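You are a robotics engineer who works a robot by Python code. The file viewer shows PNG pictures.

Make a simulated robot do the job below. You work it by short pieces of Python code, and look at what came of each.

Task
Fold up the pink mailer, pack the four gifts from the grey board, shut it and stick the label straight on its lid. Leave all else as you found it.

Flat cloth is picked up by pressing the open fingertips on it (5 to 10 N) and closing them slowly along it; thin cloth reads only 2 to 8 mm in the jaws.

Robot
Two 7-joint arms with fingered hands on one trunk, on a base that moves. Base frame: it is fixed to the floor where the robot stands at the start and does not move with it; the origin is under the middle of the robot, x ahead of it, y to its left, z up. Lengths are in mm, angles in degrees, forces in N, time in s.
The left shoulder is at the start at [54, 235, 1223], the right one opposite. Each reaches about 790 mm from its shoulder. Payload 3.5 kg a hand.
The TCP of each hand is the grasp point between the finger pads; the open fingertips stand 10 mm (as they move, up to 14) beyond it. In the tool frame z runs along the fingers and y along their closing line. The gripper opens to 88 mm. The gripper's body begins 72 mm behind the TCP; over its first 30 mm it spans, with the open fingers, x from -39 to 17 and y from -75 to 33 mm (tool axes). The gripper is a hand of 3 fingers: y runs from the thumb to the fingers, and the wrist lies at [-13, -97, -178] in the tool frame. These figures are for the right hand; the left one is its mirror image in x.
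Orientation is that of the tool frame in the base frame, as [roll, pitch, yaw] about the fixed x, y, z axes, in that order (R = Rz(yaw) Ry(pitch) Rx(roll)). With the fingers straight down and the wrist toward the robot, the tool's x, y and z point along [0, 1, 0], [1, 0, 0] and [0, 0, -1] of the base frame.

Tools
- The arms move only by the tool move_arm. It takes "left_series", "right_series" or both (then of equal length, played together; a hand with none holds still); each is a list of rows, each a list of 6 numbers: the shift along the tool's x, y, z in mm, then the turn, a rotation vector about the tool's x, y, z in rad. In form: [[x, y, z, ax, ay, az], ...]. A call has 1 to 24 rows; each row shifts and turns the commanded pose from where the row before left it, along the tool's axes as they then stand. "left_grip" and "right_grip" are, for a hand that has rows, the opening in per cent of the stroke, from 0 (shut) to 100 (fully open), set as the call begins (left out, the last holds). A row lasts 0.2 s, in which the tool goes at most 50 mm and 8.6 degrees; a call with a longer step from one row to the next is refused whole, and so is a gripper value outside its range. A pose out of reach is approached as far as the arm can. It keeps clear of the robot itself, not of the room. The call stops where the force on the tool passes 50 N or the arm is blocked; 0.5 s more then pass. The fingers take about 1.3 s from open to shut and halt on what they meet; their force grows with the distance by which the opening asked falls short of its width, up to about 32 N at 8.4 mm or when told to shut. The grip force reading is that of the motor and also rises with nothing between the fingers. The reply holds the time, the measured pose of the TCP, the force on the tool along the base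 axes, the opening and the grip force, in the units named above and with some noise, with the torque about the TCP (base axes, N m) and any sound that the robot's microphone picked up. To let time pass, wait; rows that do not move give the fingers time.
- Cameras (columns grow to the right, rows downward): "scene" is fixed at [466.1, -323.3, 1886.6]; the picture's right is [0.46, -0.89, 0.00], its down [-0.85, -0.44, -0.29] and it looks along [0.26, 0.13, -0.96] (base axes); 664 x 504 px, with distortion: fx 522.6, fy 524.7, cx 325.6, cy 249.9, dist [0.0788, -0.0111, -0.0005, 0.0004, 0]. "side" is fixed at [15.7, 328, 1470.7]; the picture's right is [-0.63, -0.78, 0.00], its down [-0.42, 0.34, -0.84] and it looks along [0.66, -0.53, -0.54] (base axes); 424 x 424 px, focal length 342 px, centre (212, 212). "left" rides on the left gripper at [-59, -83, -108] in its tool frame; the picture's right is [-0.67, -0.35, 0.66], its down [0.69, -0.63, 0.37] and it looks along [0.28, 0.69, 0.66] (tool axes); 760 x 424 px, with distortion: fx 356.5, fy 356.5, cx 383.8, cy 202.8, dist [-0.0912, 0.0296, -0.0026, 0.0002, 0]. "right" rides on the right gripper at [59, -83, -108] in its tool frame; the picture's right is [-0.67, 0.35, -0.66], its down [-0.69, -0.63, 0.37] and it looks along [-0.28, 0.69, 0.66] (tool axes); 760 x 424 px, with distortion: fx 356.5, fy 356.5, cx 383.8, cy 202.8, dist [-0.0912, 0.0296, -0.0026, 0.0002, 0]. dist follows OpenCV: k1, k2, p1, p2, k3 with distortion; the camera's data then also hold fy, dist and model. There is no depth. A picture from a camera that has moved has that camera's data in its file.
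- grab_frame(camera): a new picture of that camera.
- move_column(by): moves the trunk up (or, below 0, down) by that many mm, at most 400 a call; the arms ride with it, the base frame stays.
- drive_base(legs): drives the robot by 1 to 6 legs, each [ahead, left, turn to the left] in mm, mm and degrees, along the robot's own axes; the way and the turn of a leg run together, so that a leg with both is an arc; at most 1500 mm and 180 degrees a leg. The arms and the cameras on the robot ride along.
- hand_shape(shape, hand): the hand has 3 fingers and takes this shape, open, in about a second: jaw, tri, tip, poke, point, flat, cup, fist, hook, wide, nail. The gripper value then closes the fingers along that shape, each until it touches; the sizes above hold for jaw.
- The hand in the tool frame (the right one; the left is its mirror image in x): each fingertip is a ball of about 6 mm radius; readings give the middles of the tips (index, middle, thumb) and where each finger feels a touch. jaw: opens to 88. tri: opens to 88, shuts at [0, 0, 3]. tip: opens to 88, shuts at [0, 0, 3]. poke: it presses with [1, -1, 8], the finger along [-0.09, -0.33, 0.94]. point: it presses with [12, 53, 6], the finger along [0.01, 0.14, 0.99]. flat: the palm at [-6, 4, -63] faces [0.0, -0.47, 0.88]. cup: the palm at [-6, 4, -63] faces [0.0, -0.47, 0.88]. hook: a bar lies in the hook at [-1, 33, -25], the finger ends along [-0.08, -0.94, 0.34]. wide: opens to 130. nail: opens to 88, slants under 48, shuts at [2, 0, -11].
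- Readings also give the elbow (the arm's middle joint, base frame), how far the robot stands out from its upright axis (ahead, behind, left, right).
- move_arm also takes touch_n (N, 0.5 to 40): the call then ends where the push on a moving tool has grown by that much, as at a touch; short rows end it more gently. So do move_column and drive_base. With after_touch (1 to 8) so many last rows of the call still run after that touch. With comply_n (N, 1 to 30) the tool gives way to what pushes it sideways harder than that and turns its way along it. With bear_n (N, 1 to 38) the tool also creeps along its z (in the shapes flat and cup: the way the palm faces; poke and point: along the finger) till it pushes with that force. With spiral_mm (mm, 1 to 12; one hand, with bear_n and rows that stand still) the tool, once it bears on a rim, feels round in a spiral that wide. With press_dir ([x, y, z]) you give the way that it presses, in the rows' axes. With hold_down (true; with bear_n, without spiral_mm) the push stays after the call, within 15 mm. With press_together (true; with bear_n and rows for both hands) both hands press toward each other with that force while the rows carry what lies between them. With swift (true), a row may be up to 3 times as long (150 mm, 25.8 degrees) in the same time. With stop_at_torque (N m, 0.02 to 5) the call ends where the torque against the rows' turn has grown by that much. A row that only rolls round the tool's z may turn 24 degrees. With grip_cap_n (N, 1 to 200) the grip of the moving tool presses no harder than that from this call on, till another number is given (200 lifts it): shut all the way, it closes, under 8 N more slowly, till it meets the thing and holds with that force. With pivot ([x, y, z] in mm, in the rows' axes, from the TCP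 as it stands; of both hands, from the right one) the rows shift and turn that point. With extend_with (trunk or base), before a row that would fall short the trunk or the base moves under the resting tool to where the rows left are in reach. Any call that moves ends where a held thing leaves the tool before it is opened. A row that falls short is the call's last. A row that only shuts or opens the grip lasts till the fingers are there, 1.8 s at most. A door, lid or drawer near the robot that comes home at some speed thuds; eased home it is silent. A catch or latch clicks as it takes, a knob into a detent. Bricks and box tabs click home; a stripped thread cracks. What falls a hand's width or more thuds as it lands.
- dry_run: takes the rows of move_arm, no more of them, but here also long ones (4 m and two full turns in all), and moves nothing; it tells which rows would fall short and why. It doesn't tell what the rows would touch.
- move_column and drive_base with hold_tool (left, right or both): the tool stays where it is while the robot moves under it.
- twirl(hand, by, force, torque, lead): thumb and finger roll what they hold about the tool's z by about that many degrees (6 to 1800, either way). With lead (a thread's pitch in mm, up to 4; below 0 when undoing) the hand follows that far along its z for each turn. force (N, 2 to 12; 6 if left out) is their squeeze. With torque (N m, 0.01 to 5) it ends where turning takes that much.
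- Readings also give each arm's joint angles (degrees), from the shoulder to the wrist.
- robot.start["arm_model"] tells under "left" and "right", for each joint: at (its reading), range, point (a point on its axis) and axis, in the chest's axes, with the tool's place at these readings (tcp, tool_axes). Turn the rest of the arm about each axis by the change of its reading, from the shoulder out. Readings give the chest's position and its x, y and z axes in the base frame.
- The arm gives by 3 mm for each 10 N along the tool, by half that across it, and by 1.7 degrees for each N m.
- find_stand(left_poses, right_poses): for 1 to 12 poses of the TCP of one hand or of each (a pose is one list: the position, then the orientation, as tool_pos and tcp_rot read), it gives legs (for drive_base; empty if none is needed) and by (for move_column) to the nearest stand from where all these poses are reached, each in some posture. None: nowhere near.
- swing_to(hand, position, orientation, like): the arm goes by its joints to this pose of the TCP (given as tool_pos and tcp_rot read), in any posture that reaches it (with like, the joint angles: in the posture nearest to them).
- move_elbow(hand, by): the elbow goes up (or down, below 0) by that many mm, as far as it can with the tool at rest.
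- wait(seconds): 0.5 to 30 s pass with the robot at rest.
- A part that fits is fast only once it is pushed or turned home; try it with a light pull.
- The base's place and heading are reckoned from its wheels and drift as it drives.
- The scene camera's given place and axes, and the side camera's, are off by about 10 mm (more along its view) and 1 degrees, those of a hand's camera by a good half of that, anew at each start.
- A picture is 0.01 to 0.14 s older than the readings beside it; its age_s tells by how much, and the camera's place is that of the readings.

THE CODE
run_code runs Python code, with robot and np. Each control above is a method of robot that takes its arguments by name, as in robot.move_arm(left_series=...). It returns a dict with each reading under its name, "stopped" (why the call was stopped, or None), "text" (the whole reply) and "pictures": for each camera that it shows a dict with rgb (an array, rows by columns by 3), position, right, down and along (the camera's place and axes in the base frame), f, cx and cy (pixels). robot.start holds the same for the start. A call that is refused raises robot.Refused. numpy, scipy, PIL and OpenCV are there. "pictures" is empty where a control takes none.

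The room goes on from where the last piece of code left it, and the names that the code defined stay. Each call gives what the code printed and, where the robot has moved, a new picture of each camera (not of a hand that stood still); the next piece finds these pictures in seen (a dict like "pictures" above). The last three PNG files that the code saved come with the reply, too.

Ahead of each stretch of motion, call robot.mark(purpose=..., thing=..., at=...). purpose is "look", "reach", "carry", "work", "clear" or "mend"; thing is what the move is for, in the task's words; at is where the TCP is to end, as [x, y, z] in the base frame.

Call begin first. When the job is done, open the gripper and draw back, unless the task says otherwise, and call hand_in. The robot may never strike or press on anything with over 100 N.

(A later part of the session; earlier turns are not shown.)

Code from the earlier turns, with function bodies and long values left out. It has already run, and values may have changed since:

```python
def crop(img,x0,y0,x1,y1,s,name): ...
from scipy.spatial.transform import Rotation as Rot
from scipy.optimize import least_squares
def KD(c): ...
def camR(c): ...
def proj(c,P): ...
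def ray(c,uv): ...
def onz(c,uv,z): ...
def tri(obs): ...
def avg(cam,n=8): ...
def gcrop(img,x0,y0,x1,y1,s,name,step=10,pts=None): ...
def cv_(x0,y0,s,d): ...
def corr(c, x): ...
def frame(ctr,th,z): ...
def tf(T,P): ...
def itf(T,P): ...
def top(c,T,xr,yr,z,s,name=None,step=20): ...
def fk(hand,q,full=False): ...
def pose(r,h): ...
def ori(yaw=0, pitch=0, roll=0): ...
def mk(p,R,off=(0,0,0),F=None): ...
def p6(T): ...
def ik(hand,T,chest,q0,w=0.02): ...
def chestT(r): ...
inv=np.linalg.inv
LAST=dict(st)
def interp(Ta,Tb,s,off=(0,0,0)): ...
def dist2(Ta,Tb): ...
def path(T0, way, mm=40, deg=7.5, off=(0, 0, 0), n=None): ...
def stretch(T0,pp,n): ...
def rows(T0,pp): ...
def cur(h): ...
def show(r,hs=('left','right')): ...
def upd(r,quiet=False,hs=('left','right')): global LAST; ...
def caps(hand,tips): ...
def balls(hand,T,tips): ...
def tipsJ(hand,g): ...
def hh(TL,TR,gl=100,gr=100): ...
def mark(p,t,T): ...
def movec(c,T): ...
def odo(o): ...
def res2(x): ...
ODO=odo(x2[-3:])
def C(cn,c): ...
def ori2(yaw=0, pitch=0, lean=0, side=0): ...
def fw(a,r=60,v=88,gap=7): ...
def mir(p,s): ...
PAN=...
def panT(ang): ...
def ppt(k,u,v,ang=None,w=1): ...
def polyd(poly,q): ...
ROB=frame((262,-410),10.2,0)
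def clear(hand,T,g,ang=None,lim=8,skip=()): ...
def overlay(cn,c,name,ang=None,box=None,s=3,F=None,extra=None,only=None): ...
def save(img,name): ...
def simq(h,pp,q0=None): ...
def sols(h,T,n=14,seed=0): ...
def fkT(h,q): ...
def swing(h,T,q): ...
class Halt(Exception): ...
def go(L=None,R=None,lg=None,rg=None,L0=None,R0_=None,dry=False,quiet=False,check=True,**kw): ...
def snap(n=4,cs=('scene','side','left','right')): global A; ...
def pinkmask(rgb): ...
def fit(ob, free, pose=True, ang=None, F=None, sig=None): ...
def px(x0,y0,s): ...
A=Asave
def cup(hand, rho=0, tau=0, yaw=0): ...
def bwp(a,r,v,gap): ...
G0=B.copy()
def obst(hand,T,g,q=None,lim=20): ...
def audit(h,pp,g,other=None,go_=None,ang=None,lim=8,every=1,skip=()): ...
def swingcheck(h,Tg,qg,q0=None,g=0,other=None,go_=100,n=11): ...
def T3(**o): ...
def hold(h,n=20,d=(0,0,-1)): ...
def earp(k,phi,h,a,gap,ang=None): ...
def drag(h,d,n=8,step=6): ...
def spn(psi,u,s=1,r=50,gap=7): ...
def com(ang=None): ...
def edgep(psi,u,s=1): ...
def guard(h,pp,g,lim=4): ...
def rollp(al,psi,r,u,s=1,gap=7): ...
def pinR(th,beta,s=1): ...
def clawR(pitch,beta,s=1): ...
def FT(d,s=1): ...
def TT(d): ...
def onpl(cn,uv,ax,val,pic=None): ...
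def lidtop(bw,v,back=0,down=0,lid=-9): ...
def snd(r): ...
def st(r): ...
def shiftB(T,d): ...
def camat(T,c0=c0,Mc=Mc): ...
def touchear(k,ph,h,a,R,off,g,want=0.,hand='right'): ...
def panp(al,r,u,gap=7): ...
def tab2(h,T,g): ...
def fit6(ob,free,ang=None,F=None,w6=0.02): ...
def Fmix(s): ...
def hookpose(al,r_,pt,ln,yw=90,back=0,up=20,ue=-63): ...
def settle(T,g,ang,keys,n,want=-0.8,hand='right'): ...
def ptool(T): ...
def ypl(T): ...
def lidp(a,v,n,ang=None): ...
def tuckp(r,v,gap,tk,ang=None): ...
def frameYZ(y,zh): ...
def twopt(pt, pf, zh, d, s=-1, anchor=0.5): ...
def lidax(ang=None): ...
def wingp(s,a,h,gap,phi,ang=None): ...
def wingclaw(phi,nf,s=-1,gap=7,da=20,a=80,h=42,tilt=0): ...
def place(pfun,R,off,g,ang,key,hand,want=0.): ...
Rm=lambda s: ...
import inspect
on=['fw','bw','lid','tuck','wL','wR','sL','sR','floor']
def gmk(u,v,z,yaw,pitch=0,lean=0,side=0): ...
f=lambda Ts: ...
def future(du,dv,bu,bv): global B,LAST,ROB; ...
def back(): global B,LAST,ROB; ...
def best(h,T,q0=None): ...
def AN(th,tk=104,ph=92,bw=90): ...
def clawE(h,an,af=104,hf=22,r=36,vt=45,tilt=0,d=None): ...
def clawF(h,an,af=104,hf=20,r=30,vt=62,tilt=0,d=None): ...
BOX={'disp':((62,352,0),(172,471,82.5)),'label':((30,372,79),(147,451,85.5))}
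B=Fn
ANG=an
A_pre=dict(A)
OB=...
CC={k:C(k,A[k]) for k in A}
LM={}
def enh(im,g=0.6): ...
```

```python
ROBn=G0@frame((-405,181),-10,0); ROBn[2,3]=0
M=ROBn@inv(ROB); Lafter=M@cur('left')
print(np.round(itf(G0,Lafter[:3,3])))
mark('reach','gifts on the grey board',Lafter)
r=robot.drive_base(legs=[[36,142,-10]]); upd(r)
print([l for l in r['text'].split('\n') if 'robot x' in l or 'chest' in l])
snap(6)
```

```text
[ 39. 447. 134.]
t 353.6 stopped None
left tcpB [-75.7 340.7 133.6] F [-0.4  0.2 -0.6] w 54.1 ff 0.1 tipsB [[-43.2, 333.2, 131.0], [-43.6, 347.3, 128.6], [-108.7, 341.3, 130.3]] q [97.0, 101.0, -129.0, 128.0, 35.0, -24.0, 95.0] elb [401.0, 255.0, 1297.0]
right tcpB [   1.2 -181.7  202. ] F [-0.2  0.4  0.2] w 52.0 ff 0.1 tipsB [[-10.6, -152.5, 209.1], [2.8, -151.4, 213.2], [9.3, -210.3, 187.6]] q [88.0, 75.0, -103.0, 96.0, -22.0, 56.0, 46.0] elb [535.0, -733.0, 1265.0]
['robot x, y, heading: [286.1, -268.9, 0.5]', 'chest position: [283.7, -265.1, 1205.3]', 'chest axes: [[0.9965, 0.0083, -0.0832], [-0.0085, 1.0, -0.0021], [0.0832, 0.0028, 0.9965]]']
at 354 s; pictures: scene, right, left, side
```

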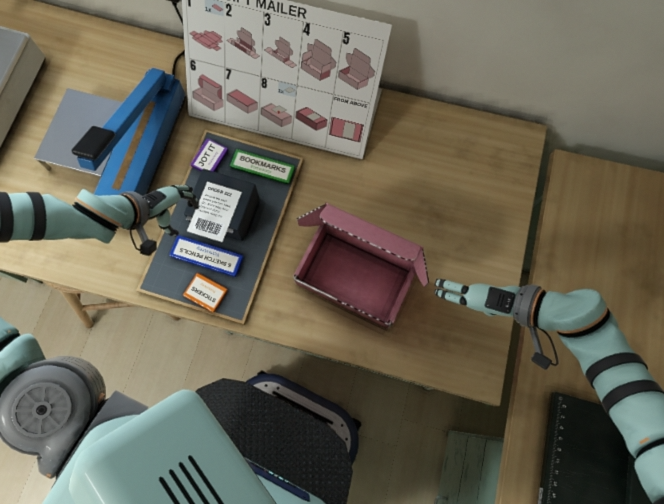

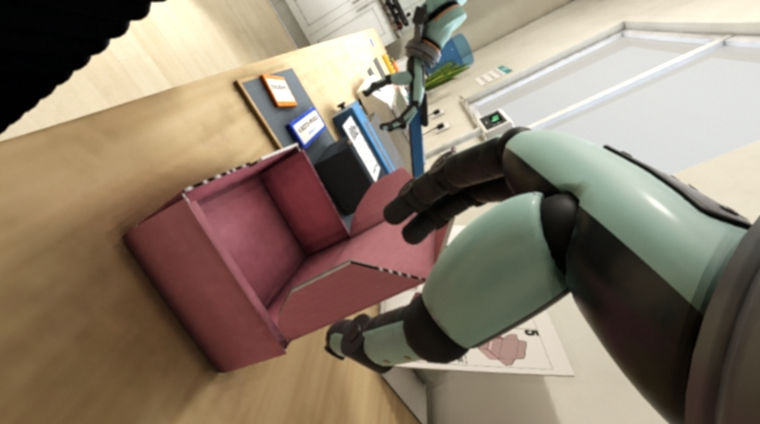

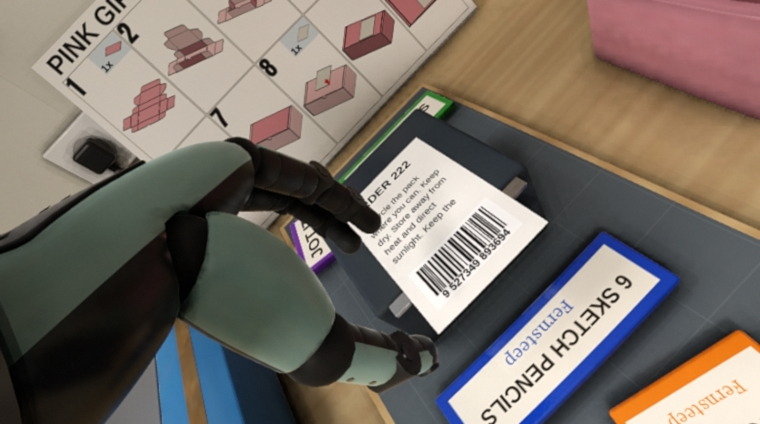

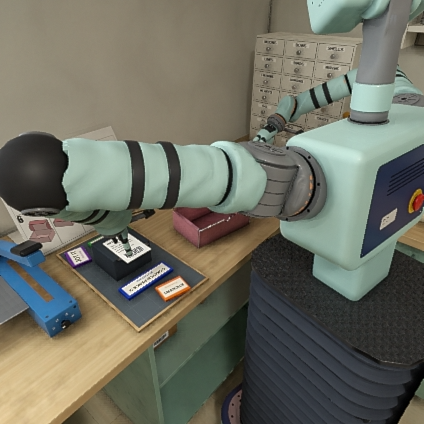

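```python
ROB=frame((286.1,-268.9),0.5,0)
CC={k:C(k,A[k]) for k in A}
names=['labBR','labFR','labFL','penBR','penFR','penBL','stiBR','stiBL','brdBR','jotBL','jotFL']
pp=proj(CC['left'],np.array([LM[k] for k in names])); print(dict(zip(names,np.round(pp,1).tolist())))
gcrop(A['left']['rgb'],280,70,560,350,4,'a.png',pts=pp)
gcrop(A['left']['rgb'],420,200,760,424,4,'b.png',pts=pp)
overlay('right',A['right'],'c.png',s=3,box=(100,50,460,400),only=on,extra=np.array([LM[k] for k in LM]))
```

```text
{'labBR': [420.0, 135.0], 'labFR': [555.5, 219.5], 'labFL': [447.0, 326.5], 'penBR': [604.6, 241.5], 'penFR': [662.8, 276.6], 'penBL': [452.0, 397.3], 'stiBR': [744.7, 343.3], 'stiBL': [631.3, 414.0], 'brdBR': [425.4, 82.5], 'jotBL': [297.0, 219.4], 'jotFL': [312.6, 264.3]}
at 354 s; pictures: a.png, b.png, c.png
```

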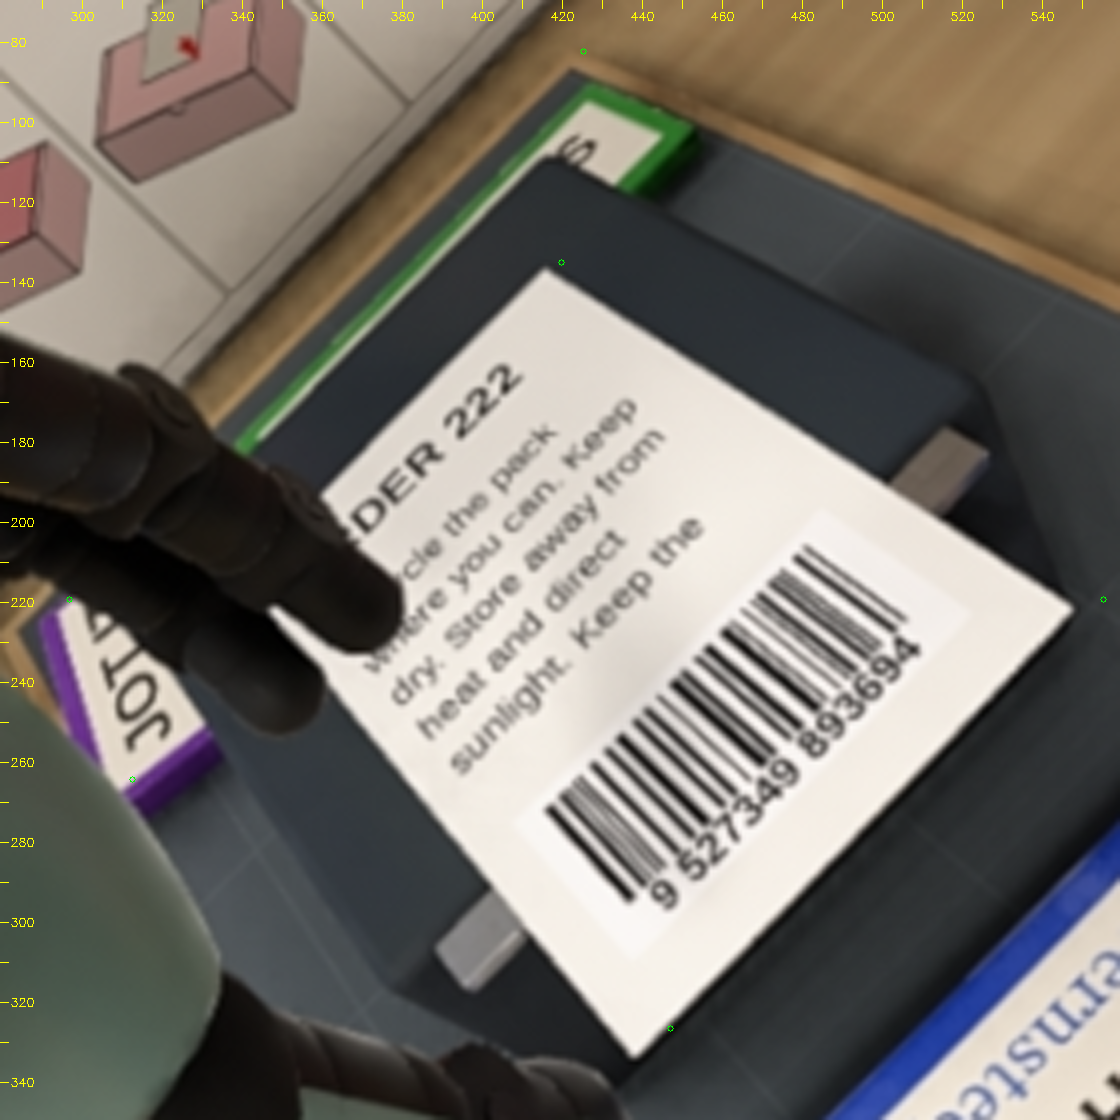

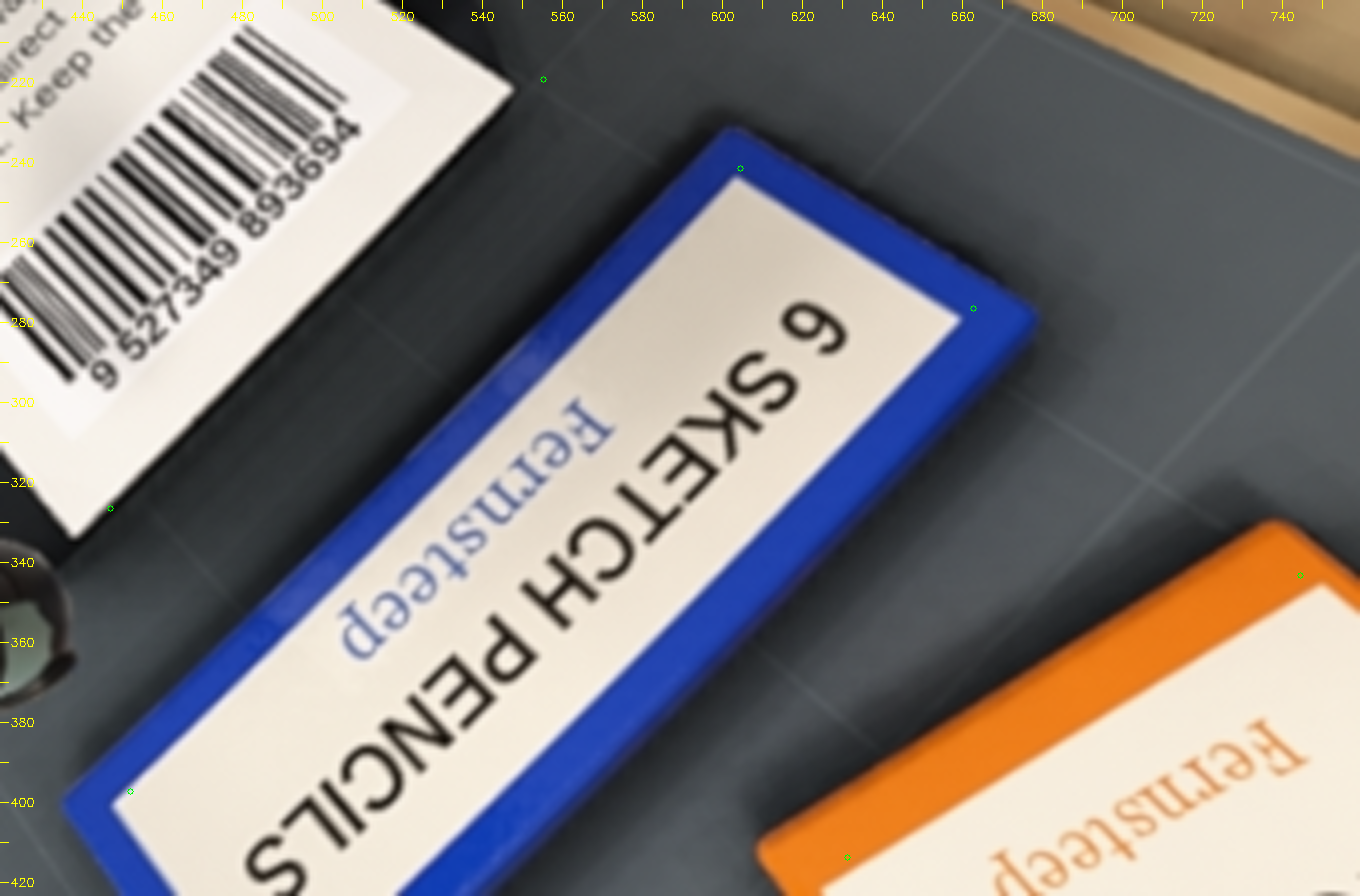

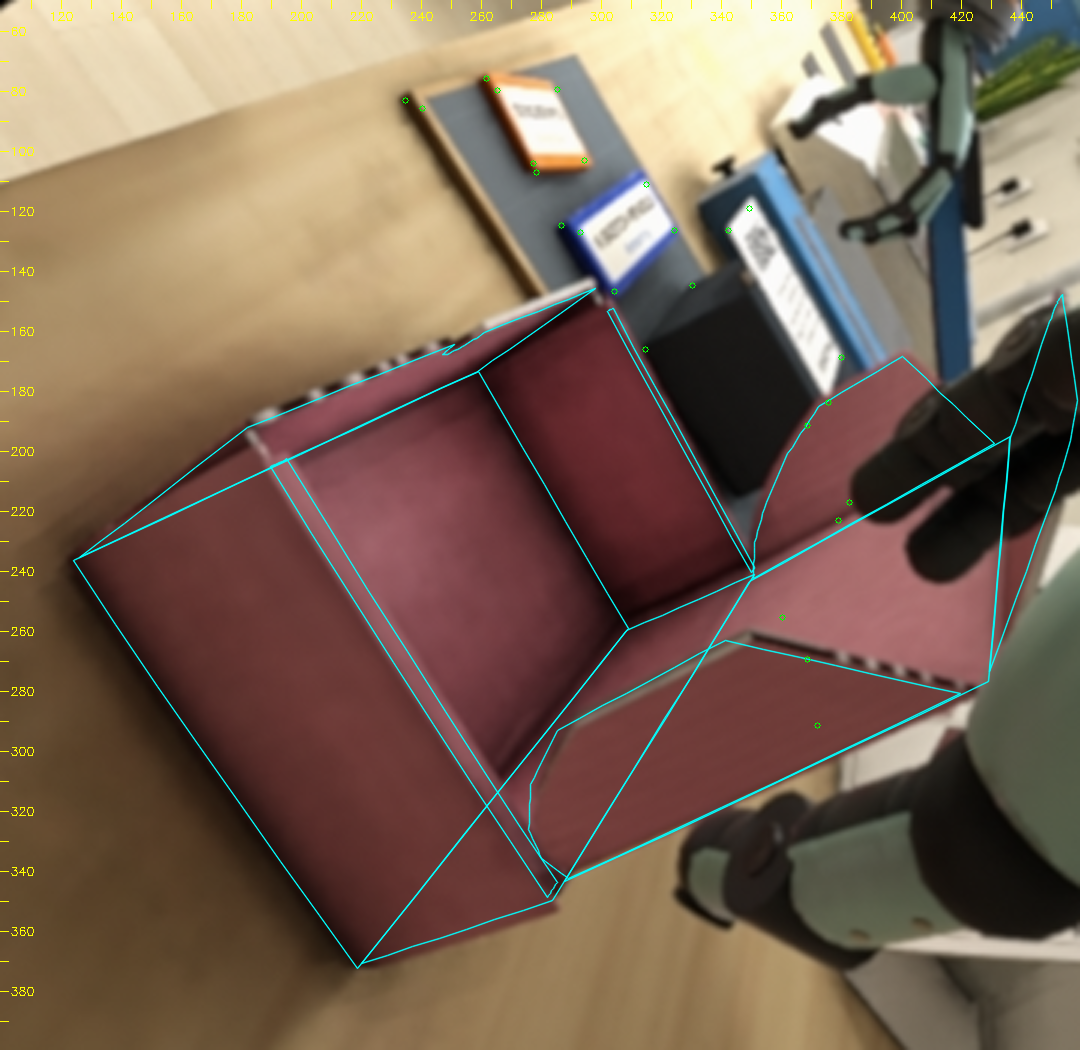

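```python
OB2={'labBR':(415.5,136.5),'labFR':(548,221.5),'labFL':(438,334.3),'bokBR':(426.8,94.5),'bokFR':(445,102.8),'brdBR':(422.3,86.3),'penBR':(603.8,243.8),'penFR':(660,279.5),'penBL':(447.5,400.8),'stiBR':(750.5,345.5),'stiBL':(624.5,421.5)}
Cp={k:C(k,A_pre[k]) for k in A_pre}; Cl=C('left',A['left'])
ks=[k for k in OB if k in OB2 or len(OB[k])>=2]
def D(x): return G0@frame((0,400),0,0)@frame(x[:2],x[2],x[3])@inv(G0@frame((0,400),0,0))
def f(x):
    r=[]; Dm=D(x)
    for i,k in enumerate(ks):
        p=x[4+3*i:7+3*i]
        for c,uv in OB[k].items(): r+=list((proj(Cp[c],p)[0]-uv)*(0.5 if c=='left' else 1.5))
        if k in OB2: r+=list((proj(Cl,tf(Dm,p))[0]-OB2[k])*0.5)
    return np.r_[r,x[3]*2]
s=least_squares(f,np.r_[np.zeros(4),np.ravel([LM[k] for k in ks])],loss='soft_l1'); print(np.round(s.x[:4],2),np.abs(s.fun).max())
xD=s.x[:4].copy(); xD[3]=0; Dm=D(xD)
LMn={k:tf(Dm,s.x[4+3*i:7+3*i]) for i,k in enumerate(ks)}
G0n=Dm@G0
for k in ks: print(k,np.round(itf(G0n,LMn[k]),1), np.round(proj(Cl,LMn[k])[0]-OB2[k],1) if k in OB2 else '')
print('box shift',np.round(itf(B,(Dm@B)[:3,3]),1))
for k,uv in {'penTBR':(602.8,230.5),'penTFR':(679,278.5),'penTBL':(434.5,400.3),'penBL':(447.5,400.8),'penBR':(603.8,243.8),'penFR':(660,279.5)}.items(): print(k,np.round(itf(G0n,np.ravel(onz(Cl,uv,817.5))),1))
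```

```text
[0.29 3.09 0.18 0.43] 2.398696130758907
stiBR [-53.3 353.5  18. ] [-2.2  1.4]
stiFR [-92.1 363.7  15.1] 
stiFL [-79.8 427.9  20.1] 
stiBL [-39.1 417.5  15.7] [ 1.1 -1.3]
penBR [ 26.1 347.6  18.1] [-1.4  0.5]
penFR [ -9.3 348.4  19.4] [-0.8  0.4]
penFL [ -5.7 482.8  17.9] 
penBL [ 28.1 482.3  18.6] [0.7 0.1]
labBR [144.9 372.8  83.5] [0.9 1.1]
labFR [ 31.2 374.3  82.8] [1.  1.4]
labFL [ 33.7 449.8  80. ] [ 2.5 -0.7]
labBL [145.3 448.   83.6] 
bokBR [259.8 304.9  15.2] [0.  1.1]
bokFR [227.6 305.5  16. ] [0. 1.]
jotBL [265.7 501.3  19.6] 
jotBR [258.2 463.3  18.1] 
jotFL [200.6 512.8  18.1] 
brdFR [-103.9  292.7    2.3] 
brdBR [296.1 287.8   1.2] [ 1.2 -0.5]
disFRb [ 64.4 354.7  11.3] 
disFLb [ 63.7 471.2  13.3] 
penFRbot [-17.3 344.6  13.7] 
stiTFR [-100.1  360.4   15.6] 
stiTBR [-47.  349.   15.6] 
box shift [ 0.7  3.4 -0. ]
penTBR [ 31.8 339.4  17. ]
penTFR [-15.4 341.2  17. ]
penTBL [ 34.7 489.4  17. ]
penBL [ 28.9 483.   17. ]
penBR [ 26.  346.4  17. ]
penFR [ -9.1 347.2  17. ]
at 354 s; pictures: none, as the robot has not moved
```

```python
ODO=Dm@ODO; B=Dm@B; G0=G0n; LM=LMn
Gp=gmk(10.5,476,815.5,-1.2,pitch=-1,side=3)
print(np.round(tf(inv(G0)@Gp,tipsJ('left',62)),1))
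def up(T,dz,du=0,dv=0): T=T.copy(); T[:3,3]+=G0[:3,:3]@[du,dv,dz]; return T
pl=path(cur('left'),[up(Gp,92,-2,3),up(Gp,50,-1,1),(up(Gp,14),25)],42,8)
audit('left',pl,62)
guard('left',pl,62,lim=-1)
```

```text
[[ 43.7 470.1  11.7]
 [ 44.  484.1  11. ]
 [-22.9 476.6  13.5]]
0 [-95, 352, 120] [] []  [94, 101, -128, 132, 31, -36, 106] 0.0 [-351, 524, 489]
1 [-114, 366, 107] [] []  [91, 101, -129, 135, 28, -46, 115] 0.0 [-351, 525, 485]
2 [-114, 365, 86] [] [('disp', 'idxD', 12), ('label', 'idxD', 15)]  [87, 97, -128, 133, 22, -47, 122] 0.0 [-333, 523, 476]
3 [-113, 364, 65] [] [('disp', 'idxD', 5), ('label', 'idxP', 13)]  [82, 94, -127, 131, 17, -48, 127] 0.0 [-317, 520, 465]
4 [-112, 364, 47] [] [('disp', 'idxP', -1), ('label', 'idxP', 10)]  [79, 91, -126, 128, 14, -48, 131] 0.0 [-305, 518, 453]
5 [-112, 363, 29] [] [('disp', 'idxP', -1), ('label', 'palm1', 9)]  [75, 88, -125, 126, 11, -49, 135] 0.0 [-295, 515, 440]
guard 5 [('disp', 'idxP', -1)]
Traceback (most recent call last):
  File "code233", line 7, in <module>
    guard('left',pl,62,lim=-1)
    ~~~~~^^^^^^^^^^^^^^^^^^^^^
  File "code80", line 5, in guard
    if o: print('guard',i,o); raise Halt('guard')
                              ^^^^^^^^^^^^^^^^^^^
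Halt: guard
at 354 s; pictures: none, as the robot has not moved
```

```python
BOX['disp']=((63.5,352,0),(172,471,82.5))
Gp=gmk(10,476,815.5,-1.2,pitch=1.5,side=3)
print(np.round(tf(inv(G0)@Gp,tipsJ('left',60)),1))
pl=path(cur('left'),[up(Gp,92,-4,3),up(Gp,50,-3,1),(up(Gp,16,-1),20)],42,8)
print([obst('left',T,60,None,8) for T in pl])
guard('left',pl,60,lim=1)
mark('reach','gift: sketch pencils',Gp)
r=go(L=pl,lg=60)
snap(3,('left','scene')); Cl=C('left',A['left'])
P=tf(G0,np.array([[31.8,339.4,17],[-15.4,341.2,17],[34.7,489.4,17],[-12,491,17],[28.9,483,17],[-5.7,483,17]]))
gcrop(A['left']['rgb'],250,100,760,424,3,'a.png',pts=proj(Cl,P))
```

```text
[[ 42.4 470.2  13.2]
 [ 42.7 484.2  12.4]
 [-22.4 476.5  12.1]]
[[], [], [], [], [('disp', 'idxP', 4)], [('disp', 'idxP', 3)]]
t 355.7 stopped None
left tcpB [-115.7  363.4   30.7] F [-0.3  0.2 -0.5] w 54.1 ff 0.1 tipsB [[-82.4, 363.1, 27.8], [-85.5, 376.9, 27.6], [-148.2, 358.1, 26.6]] q [71.0, 89.0, -122.0, 127.0, 7.0, -51.0, 137.0] elb [443.0, 252.0, 1240.0]
  > left joints allow a turn about the tool's z of: [40.0, -50.0]
at 356 s; pictures: scene, left, side, a.png
```

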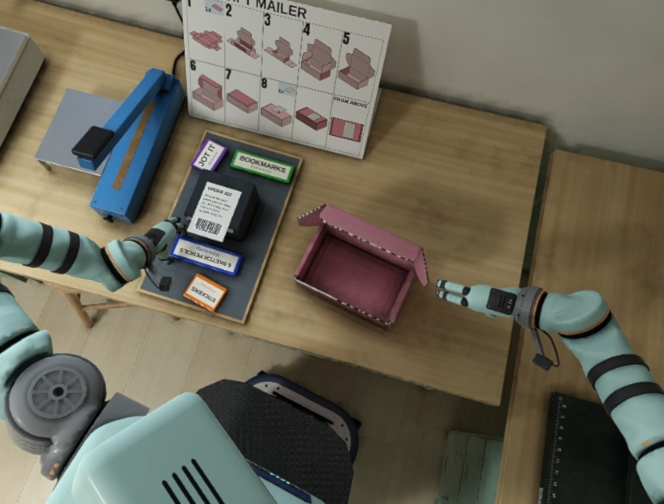

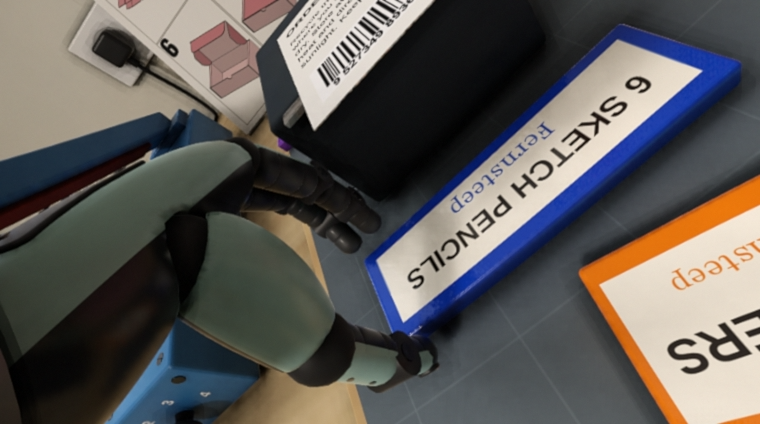

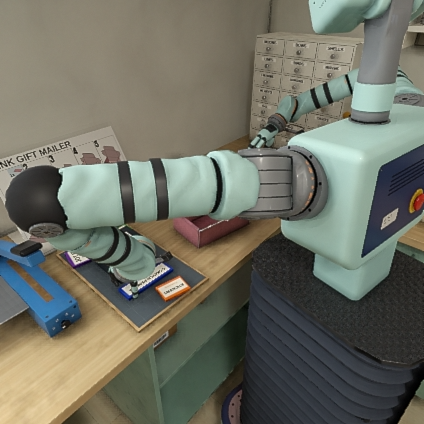

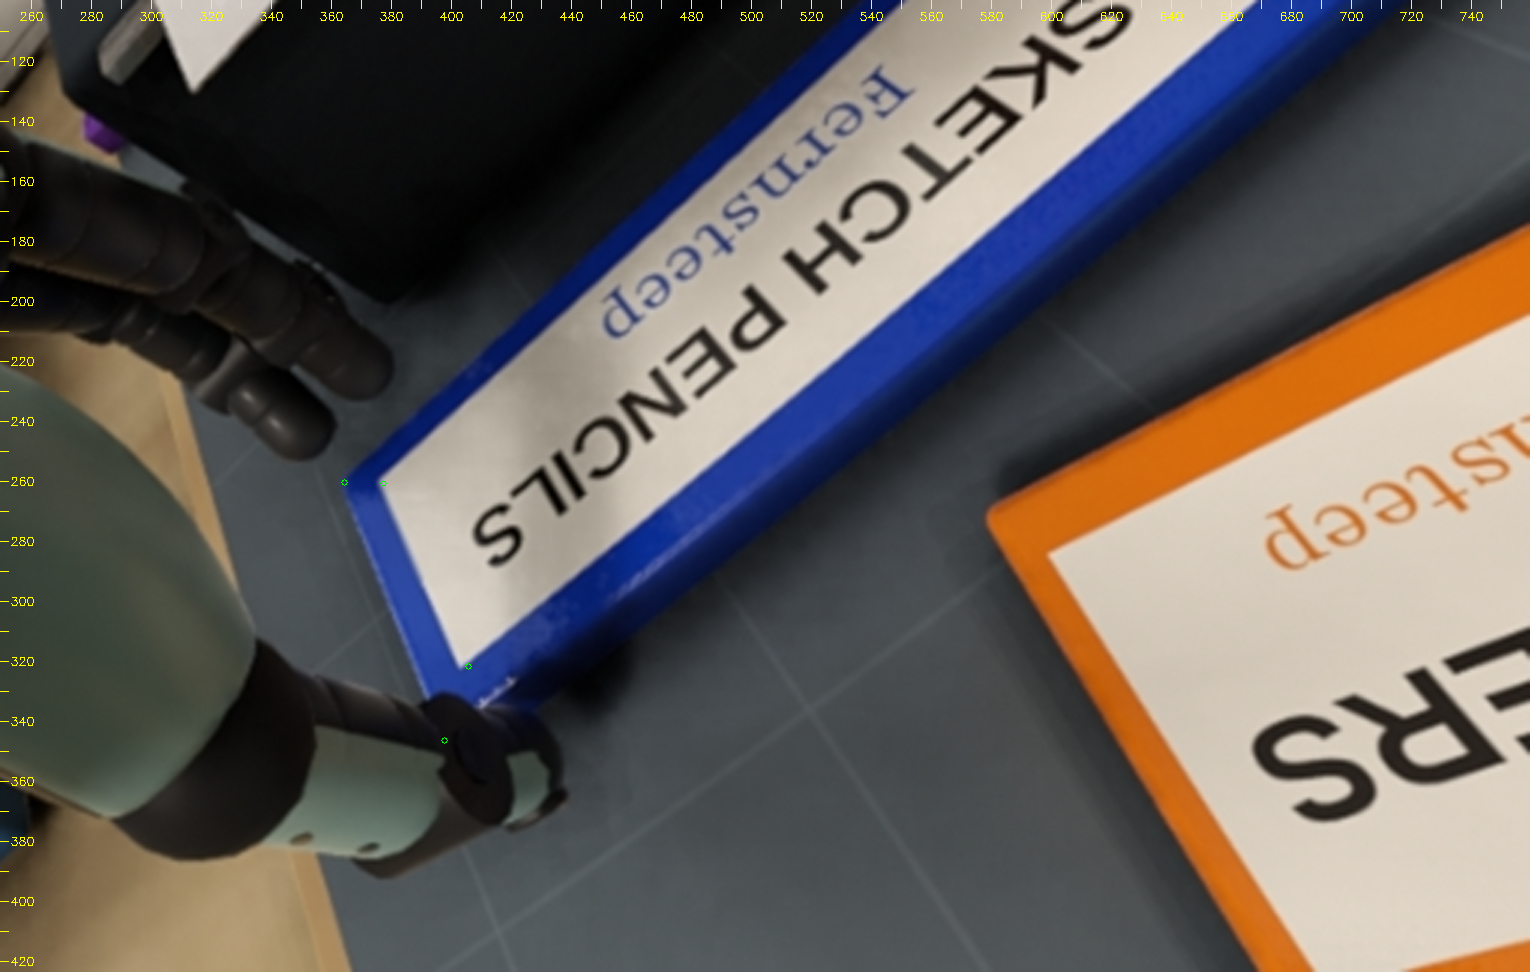

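```python
def gshow(h='left'):
    T=inv(G0)@cur(h); print('G0 tcp',np.round(T[:3,3],1),'tips',np.round(tf(T,LAST[h+'_fingertips']),1).tolist(),'F',np.round(G0[:3,:3].T@np.array(LAST[h+'_contact_force']),1),'w',LAST[h+'_gripper_width'],'ff',LAST[h+'_finger_force'],[l for l in LAST['text'].split('\n') if l.startswith(h+'_touch')],LAST['stopped'])
gshow()
pl=path(cur('left'),[(up(Gp,6,1),5),(up(Gp,-4,1),2.5)])
r=go(L=pl,touch_n=2.5,quiet=True); gshow()
```

```text
G0 tcp [  6.8 476.7  30.7] tips [[39.6, 470.6, 27.8], [38.8, 484.8, 27.6], [-26.1, 477.0, 26.6]] F [-0.3  0.2 -0.5] w 54.1 ff 0.1 [] None
G0 tcp [ 10.8 476.   18.4] tips [[43.6, 469.9, 15.5], [42.9, 484.2, 15.3], [-22.1, 476.4, 14.3]] F [-0.1  0.1  1.2] w 54.1 ff 0.0 ['left_touch: [-, -, [-0.2, -36.2, 10.5]]'] stopped in row 6 (left hand): the force on the tool changed by as much as was asked; the commanded pose now lies on the row's line, as far along as the tool got
at 357 s; pictures: scene, left, side
```

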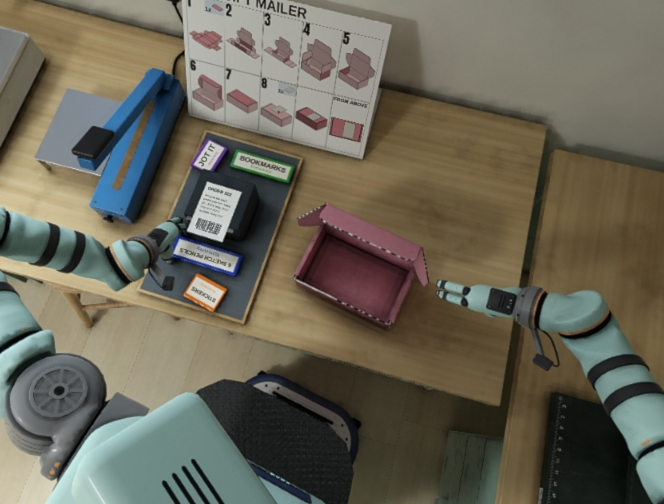

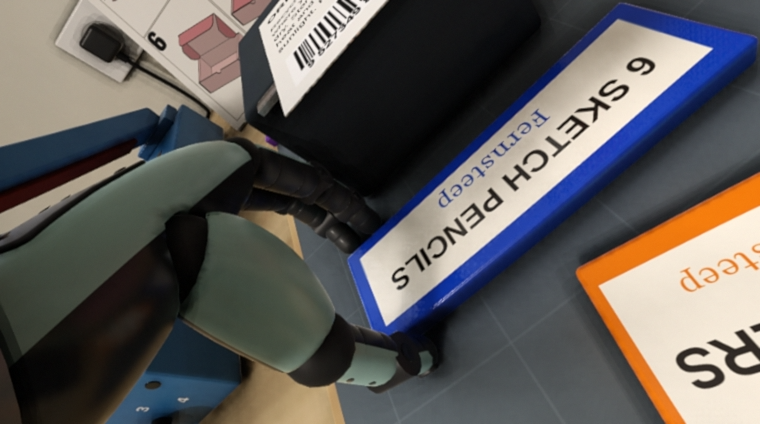

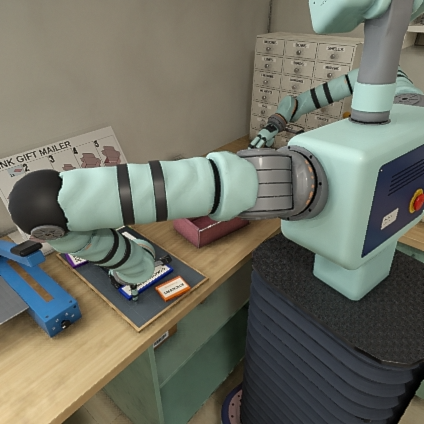

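```python
r=robot.move_arm(left_series=[[0]*6],left_grip=0,grip_cap_n=20); upd(r,True); gshow()
TL=cur('left')
# gift frame: centre of its underside
GF=G0@frame((itf(G0,TL[:3,3])[0]-1.0,415),-1.2,7.0); HG=inv(TL)@GF
def giftpts(L_,W_,t): return np.array([[a*W_/2,b*L_/2,c] for a in(-1,1) for b in np.linspace(-1,1,9) for c in (0,t)])
def gclear(T,HG,P,ang=None,lim=10):
    W=tf(T@HG,P); o=[]
    for k,Tp in panT(ANG if ang is None else ang).items():
        q=itf(B@Tp,W); d=np.hypot(polyd(PAN[k][3],q[:,:2]),q[:,2]-1)-1
        if d.min()<lim: o.append((k,round(float(d.min()),1)))
    Q=itf(G0,W)
    for k,(lo,hi) in {**BOX,**GB}.items():
        d=np.linalg.norm(np.maximum(np.maximum(np.array(lo)-Q,Q-hi),0),axis=1)
        if d.min()<lim: o.append((k,round(float(d.min()))))
    return o
GB={'sti':((-100,348,0),(-32,434,18))}
Pg=giftpts(150,46.5,10)
def putT(u,v,z,HG,yaw=0): return B@frame((u,v),yaw,z)@inv(HG)
Tp=putT(-2,-6,2,HG)
pl=path(TL,[(up(TL,8),8),(up(TL,30,-12),22),(up(TL,70,-40,-6),40),(up(TL,100,-48,-60),48),(shiftB(Tp,(-40,70,108)),48),(shiftB(Tp,(-22,8,98)),40),(shiftB(Tp,(-8,0,66)),35),(shiftB(Tp,(0,0,8)),30)],48,8)
print(len(pl))
for i,(T,q) in enumerate(zip(pl,simq('left',pl))): print(i,np.round(itf(B,T[:3,3])),clear('left',T,53,lim=12),obst('left',T,53,q[0],12),gclear(T,HG,Pg,lim=15),hh(T,cur('right'),53,60)[0],q[0])
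```

```text
G0 tcp [ 12.6 476.2  18.7] tips [[39.2, 470.9, 16.3], [40.6, 484.9, 14.7], [-16.4, 476.4, 15.1]] F [ 0.2 -0.8 -0.2] w 43.0 ff 20.0 ['left_touch: [[-5.0, 22.5, 2.8], [8.9, 23.1, 3.8], [-0.5, -25.1, 2.9]]'] None
18
0 [-110.  364.   27.] [] [('disp', 'idxP', 1), ('label', 'palm1', 9)] [] 459 [71, 88, -121, 125, 8, -51, 137]
1 [-116.  363.   38.] [] [('disp', 'idxP', 7), ('label', 'idxP', 10)] [] 459 [72, 90, -121, 128, 9, -51, 136]
2 [-122.  362.   49.] [] [('label', 'idxP', 10)] [] 459 [73, 92, -122, 130, 10, -51, 134]
3 [-135.  357.   69.] [] [('label', 'idxD', 11)] [] 458 [75, 96, -122, 136, 12, -53, 131]
4 [-148.  351.   89.] [] [] [] 457 [77, 101, -123, 141, 14, -54, 128]
5 [-148.  324.  104.] [] [] [] 431 [100, 93, -146, 143, 16, -60, 139]
6 [-147.  297.  119.] [] [] [] 406 [105, 88, -146, 143, 22, -59, 140]
7 [-126.  262.  119.] [] [] [] 369 [109, 74, -146, 143, 27, -66, 151]
8 [-105.  228.  120.] [] [] [] 332 [108, 66, -141, 143, 34, -72, 156]
9 [-84. 194. 121.] [] [] [] 295 [109, 58, -136, 139, 39, -71, 156]
10 [-63. 160. 121.] [] [] [] 258 [110, 52, -132, 134, 44, -69, 155]
11 [-42. 125. 122.] [('wL', 'midP', 2.2)] [] [] 222 [111, 46, -129, 128, 48, -66, 153]
12 [-33.  94. 117.] [] [] [] 190 [111, 40, -127, 123, 53, -66, 153]
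13 [-24.  63. 112.] [] [] [] 159 [110, 34, -125, 118, 57, -66, 153]
14 [-17.  59.  96.] [] [] [] 154 [108, 32, -125, 115, 55, -65, 152]
15 [-10.  55.  80.] [] [] [] 149 [106, 30, -125, 112, 54, -64, 152]
16 [-6. 55. 51.] [] [] [] 152 [101, 28, -126, 107, 51, -64, 153]
17 [-2. 55. 22.] [('floor', 'thD', 9.4), ('table', 'thD', 11.4)] [] [('floor', 8.0)] 159 [97, 26, -126, 103, 48, -63, 153]
at 359 s; pictures: scene, left, side
```

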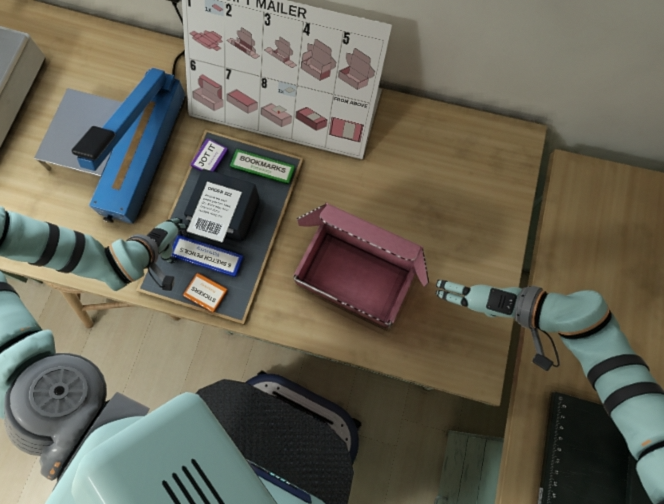

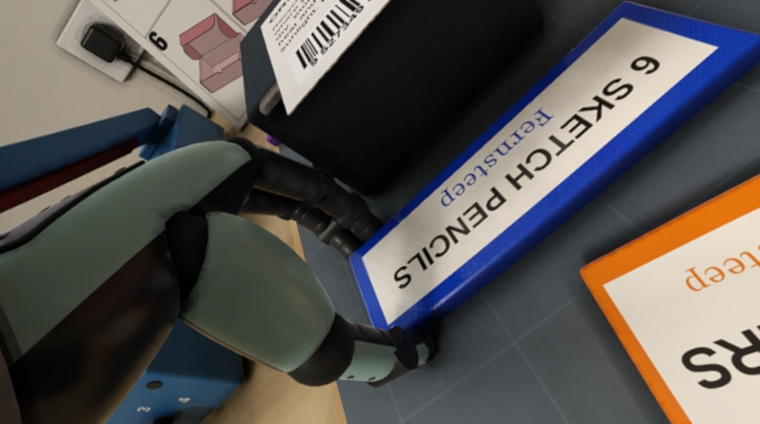

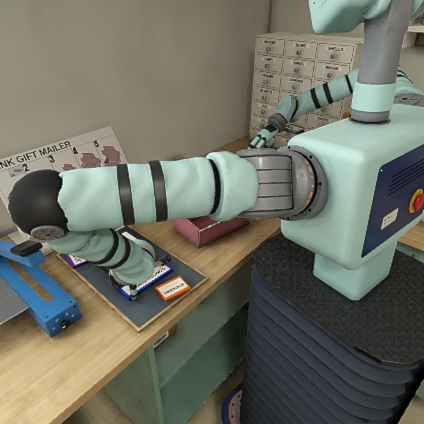

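```python
pl=path(TL,[(up(TL,8),8),(up(TL,30,-11),24),(up(TL,68,-22,-2),42)],48,8)
mark('carry','gift: sketch pencils',Tp)
r=go(L=pl,quiet=True); gshow()
snap(3,('left',)); Cl=C('left',A['left'])
pan=np.array([[17.5,-67.7,10.5],[-17.5,-67.7,10.5],[17.5,67.7,10.5],[-17.5,67.7,10.5]])
gcrop(A['left']['rgb'],330,0,760,360,3,'a.png',pts=proj(Cl,tf(cur('left')@HG,pan)))
```

```text
G0 tcp [-11.8 473.4  88. ] tips [[14.1, 468.4, 85.8], [15.4, 482.1, 85.0], [-39.0, 474.2, 83.9]] F [-0.2  1.  -0.4] w 38.9 ff 20.0 ['left_touch: [[-4.9, 22.6, 3.3], [8.8, 22.9, 4.2], [0.6, -24.7, 2.2]]'] None
at 360 s; pictures: scene, left, side, a.png
```

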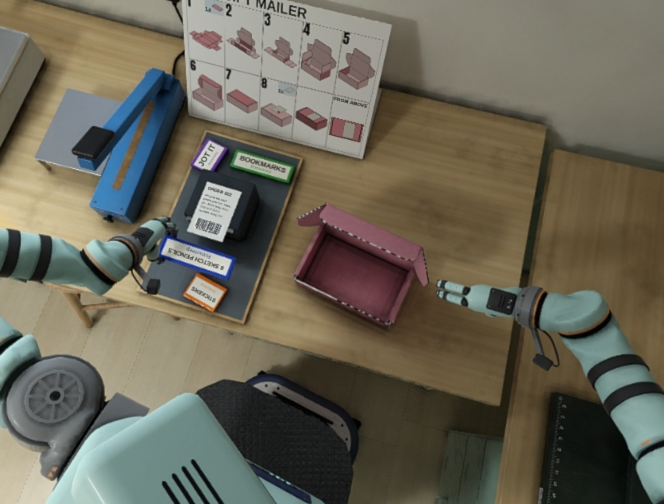

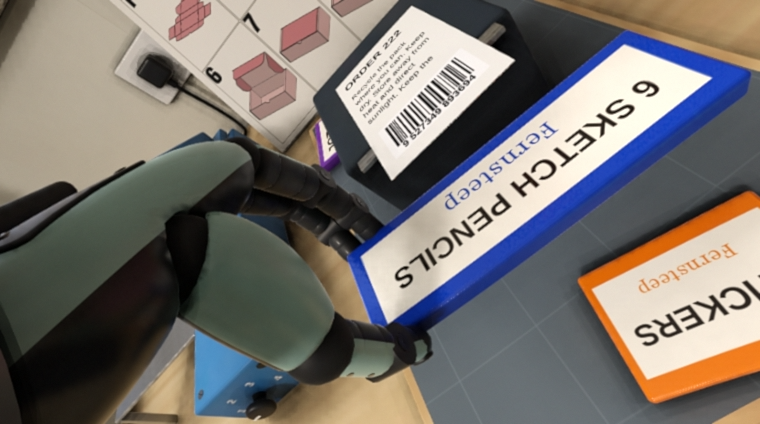

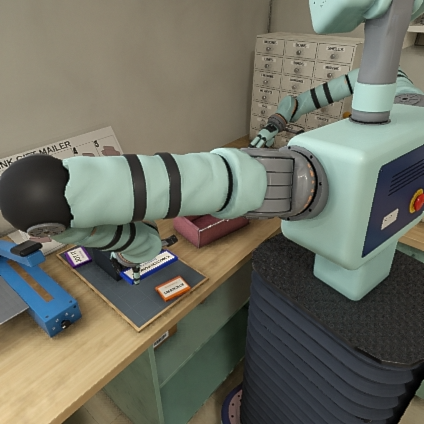

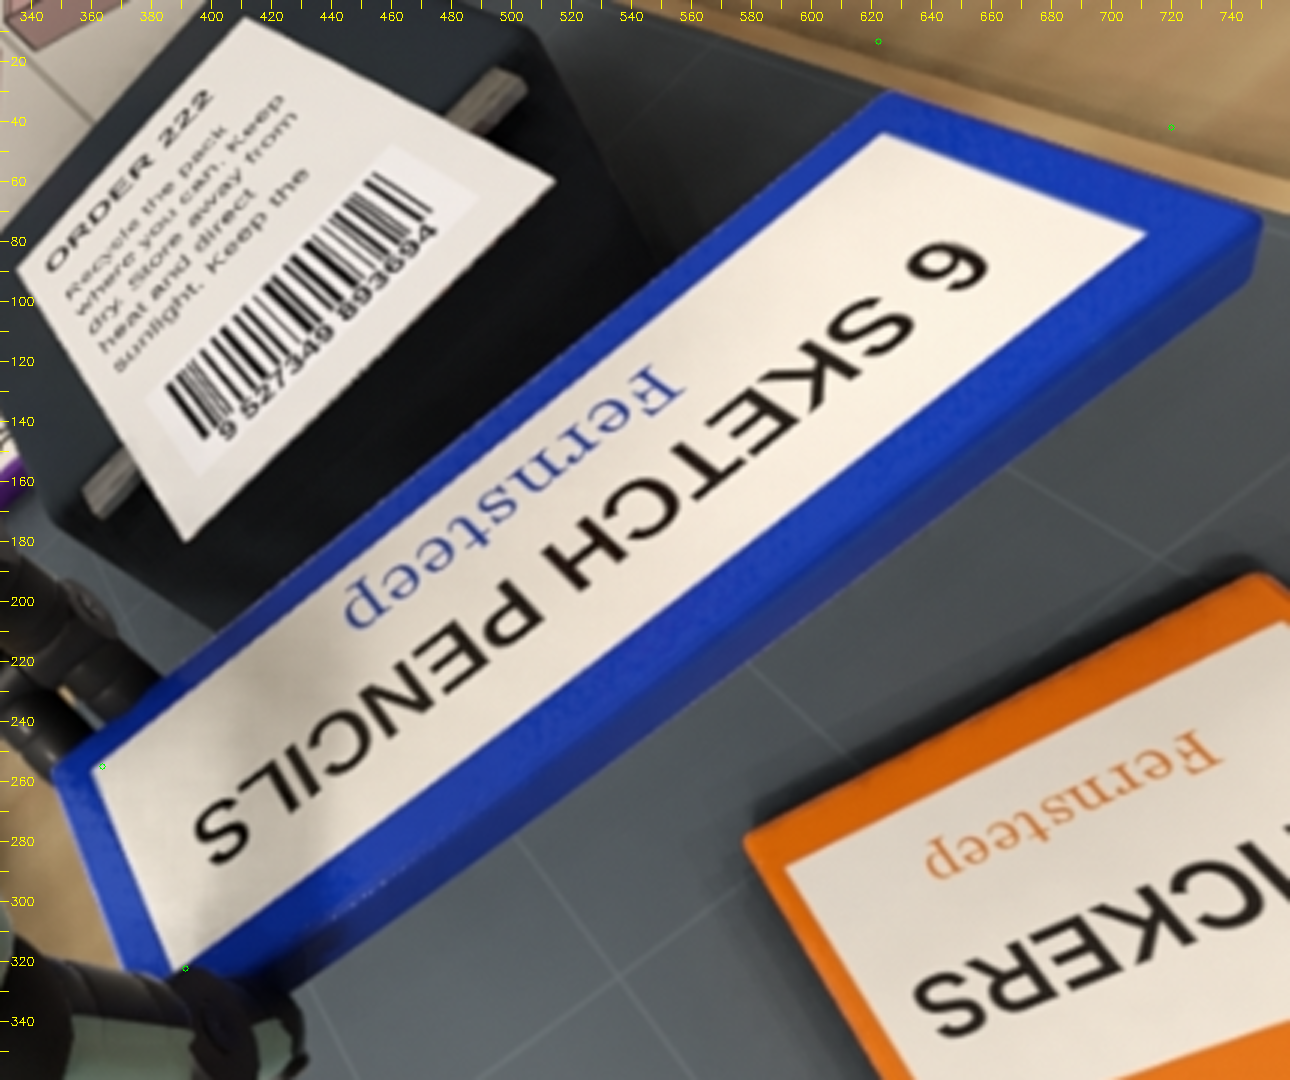

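```python
def pnp(c,P,uv,T0):
    def un(x):
        M=np.eye(4); M[:3,:3]=Rot.from_euler('xyz',x[3:],degrees=True).as_matrix(); M[:3,3]=x[:3]; return T0@M
    s=least_squares(lambda x:np.r_[(proj(c,tf(un(x),P))-np.array(uv)).ravel(),0.05*x],np.zeros(6)); print('pnp',np.round(s.x,1),np.round(s.fun[:-6],1)); return un(s.x)
Tg_=pnp(Cl,pan,[(623.8,43.8),(711.5,77),(360,256),(386.5,324)],cur('left')@HG)
Ts=pnp(C('scene',avg('scene',3)),pan,[(231.5,257.5),(224.5,273.5),(166.5,239.5),(160,254.5)],Tg_)
gcrop(avg('scene',4)['rgb'],130,200,260,320,8,'a.png',pts=proj(C('scene',A['scene']),tf(Tg_,pan)))
```

```text
pnp [ 0.3  3.1 -6.1  5.7  0.2 -0.1] [-0.5 -0.   0.4  0.1 -0.   0.3  0.  -0.3]
pnp [-1.7 -2.1  0.6 -5.2  5.8  1.1] [-0.5  0.1  0.4 -0.1  0.3 -0.3 -0.2  0.2]
Traceback (most recent call last):
  File "code238", line 7, in <module>
    gcrop(avg('scene',4)['rgb'],130,200,260,320,8,'a.png',pts=proj(C('scene',A['scene']),tf(Tg_,pan)))
                                                                             ~^^^^^^^^^
KeyError: 'scene'
at 360 s; pictures: none, as the robot has not moved
```

```python
TL=cur('left'); HGd=inv(TL)@Tg_
Tp=putT(-2,-6,2,HG)
Rc=lambda u,v,z: (lambda T:(T.__setitem__((slice(0,3),3),tf(B,[u,v,z])),T)[1])(Tp.copy())
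pl=path(TL,[(up(TL,24,-4,-12),30),(interp(up(TL,34,-2,-60),Rc(-60,135,124),0.0),48),(Rc(-60,135,124),48),(Rc(-40,85,120),48),(Rc(-24,60,108),35),(Rc(-10,55,80),32),(shiftB(Tp,(0,0,17)),28)],48,8)
for i,(T,q) in enumerate(zip(pl,simq('left',pl))): print(i,np.round(itf(B,T[:3,3])),clear('left',T,53,lim=14),obst('left',T,53,q[0],14),gclear(T,HGd,Pg,lim=15),q[0])
guard('left',pl,53)
```

```text
0 [-135.  345.  112.] [] [] [] [81, 102, -120, 142, 24, -55, 122]
1 [-130.  321.  117.] [] [] [] [103, 93, -143, 143, 22, -60, 135]
2 [-125.  298.  122.] [] [] [] [108, 85, -146, 143, 25, -62, 142]
3 [-109.  257.  123.] [] [] [] [111, 71, -146, 143, 29, -68, 154]
4 [-93. 216. 123.] [] [] [] [110, 62, -140, 141, 36, -70, 156]
5 [-76. 176. 123.] [] [] [] [111, 54, -135, 137, 41, -70, 157]
6 [-60. 135. 124.] [] [] [] [112, 47, -131, 132, 47, -68, 156]
7 [-50. 110. 122.] [] [] [] [112, 42, -129, 128, 50, -68, 156]
8 [-40.  85. 120.] [] [] [] [112, 38, -127, 124, 54, -67, 156]
9 [-24.  60. 108.] [] [] [] [111, 33, -126, 118, 56, -65, 154]
10 [-10.  55.  80.] [] [] [] [107, 30, -126, 111, 54, -64, 153]
11 [-6. 55. 55.] [] [] [] [103, 28, -126, 108, 51, -63, 153]
12 [-2. 55. 31.] [] [] [('floor', 3.4)] [99, 26, -127, 104, 49, -62, 153]
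at 360 s; pictures: none, as the robot has not moved
```

```python
r=go(L=pl)
pl=path(cur('left'),[(shiftB(Tp,(0,0,5)),6),(shiftB(Tp,(0,0,-5)),2.5)])
r=go(L=pl,touch_n=3)
```

```text
t 363.2 stopped None
left tcpB [-3.4 54.8 30. ] F [-0.4  0.6 -1.4] w 38.8 ff 20.2 tipsB [[22.6, 50.3, 27.9], [23.7, 64.0, 27.1], [-30.6, 55.2, 25.8]] q [89.0, 33.0, -114.0, 106.0, 49.0, -71.0, 144.0] elb [634.0, 31.0, 1199.0]
  > left_touch: [[-5.5, 22.8, 3.3], [8.9, 22.7, 3.1], [0.3, -24.9, 3.0]]
  > left joints allow a turn about the tool's z of: [360.0, -40.0]
t 365.0 stopped stopped in row 6 (left hand): the force on the tool changed by as much as was asked; the commanded pose now lies on the row's line, as far along as the tool got
left tcpB [-1.2 53.6 13.2] F [-0.5  0.6  0.4] w 38.7 ff 20.9 tipsB [[24.8, 49.1, 11.1], [25.9, 62.8, 10.3], [-28.4, 53.9, 9.0]] q [87.0, 32.0, -114.0, 103.0, 47.0, -70.0, 143.0] elb [634.0, 28.0, 1183.0]
  > left_touch: [[-5.2, 22.4, 3.5], [9.0, 24.5, 2.9], [0.4, -25.1, 2.7]]
  > left joints allow a turn about the tool's z of: [360.0, -40.0]
  > stopped in row 6 (left hand): the force on the tool changed by as much as was asked; the commanded pose now lies on the row's line, as far along as the tool got
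at 365 s; pictures: scene, left, side
```

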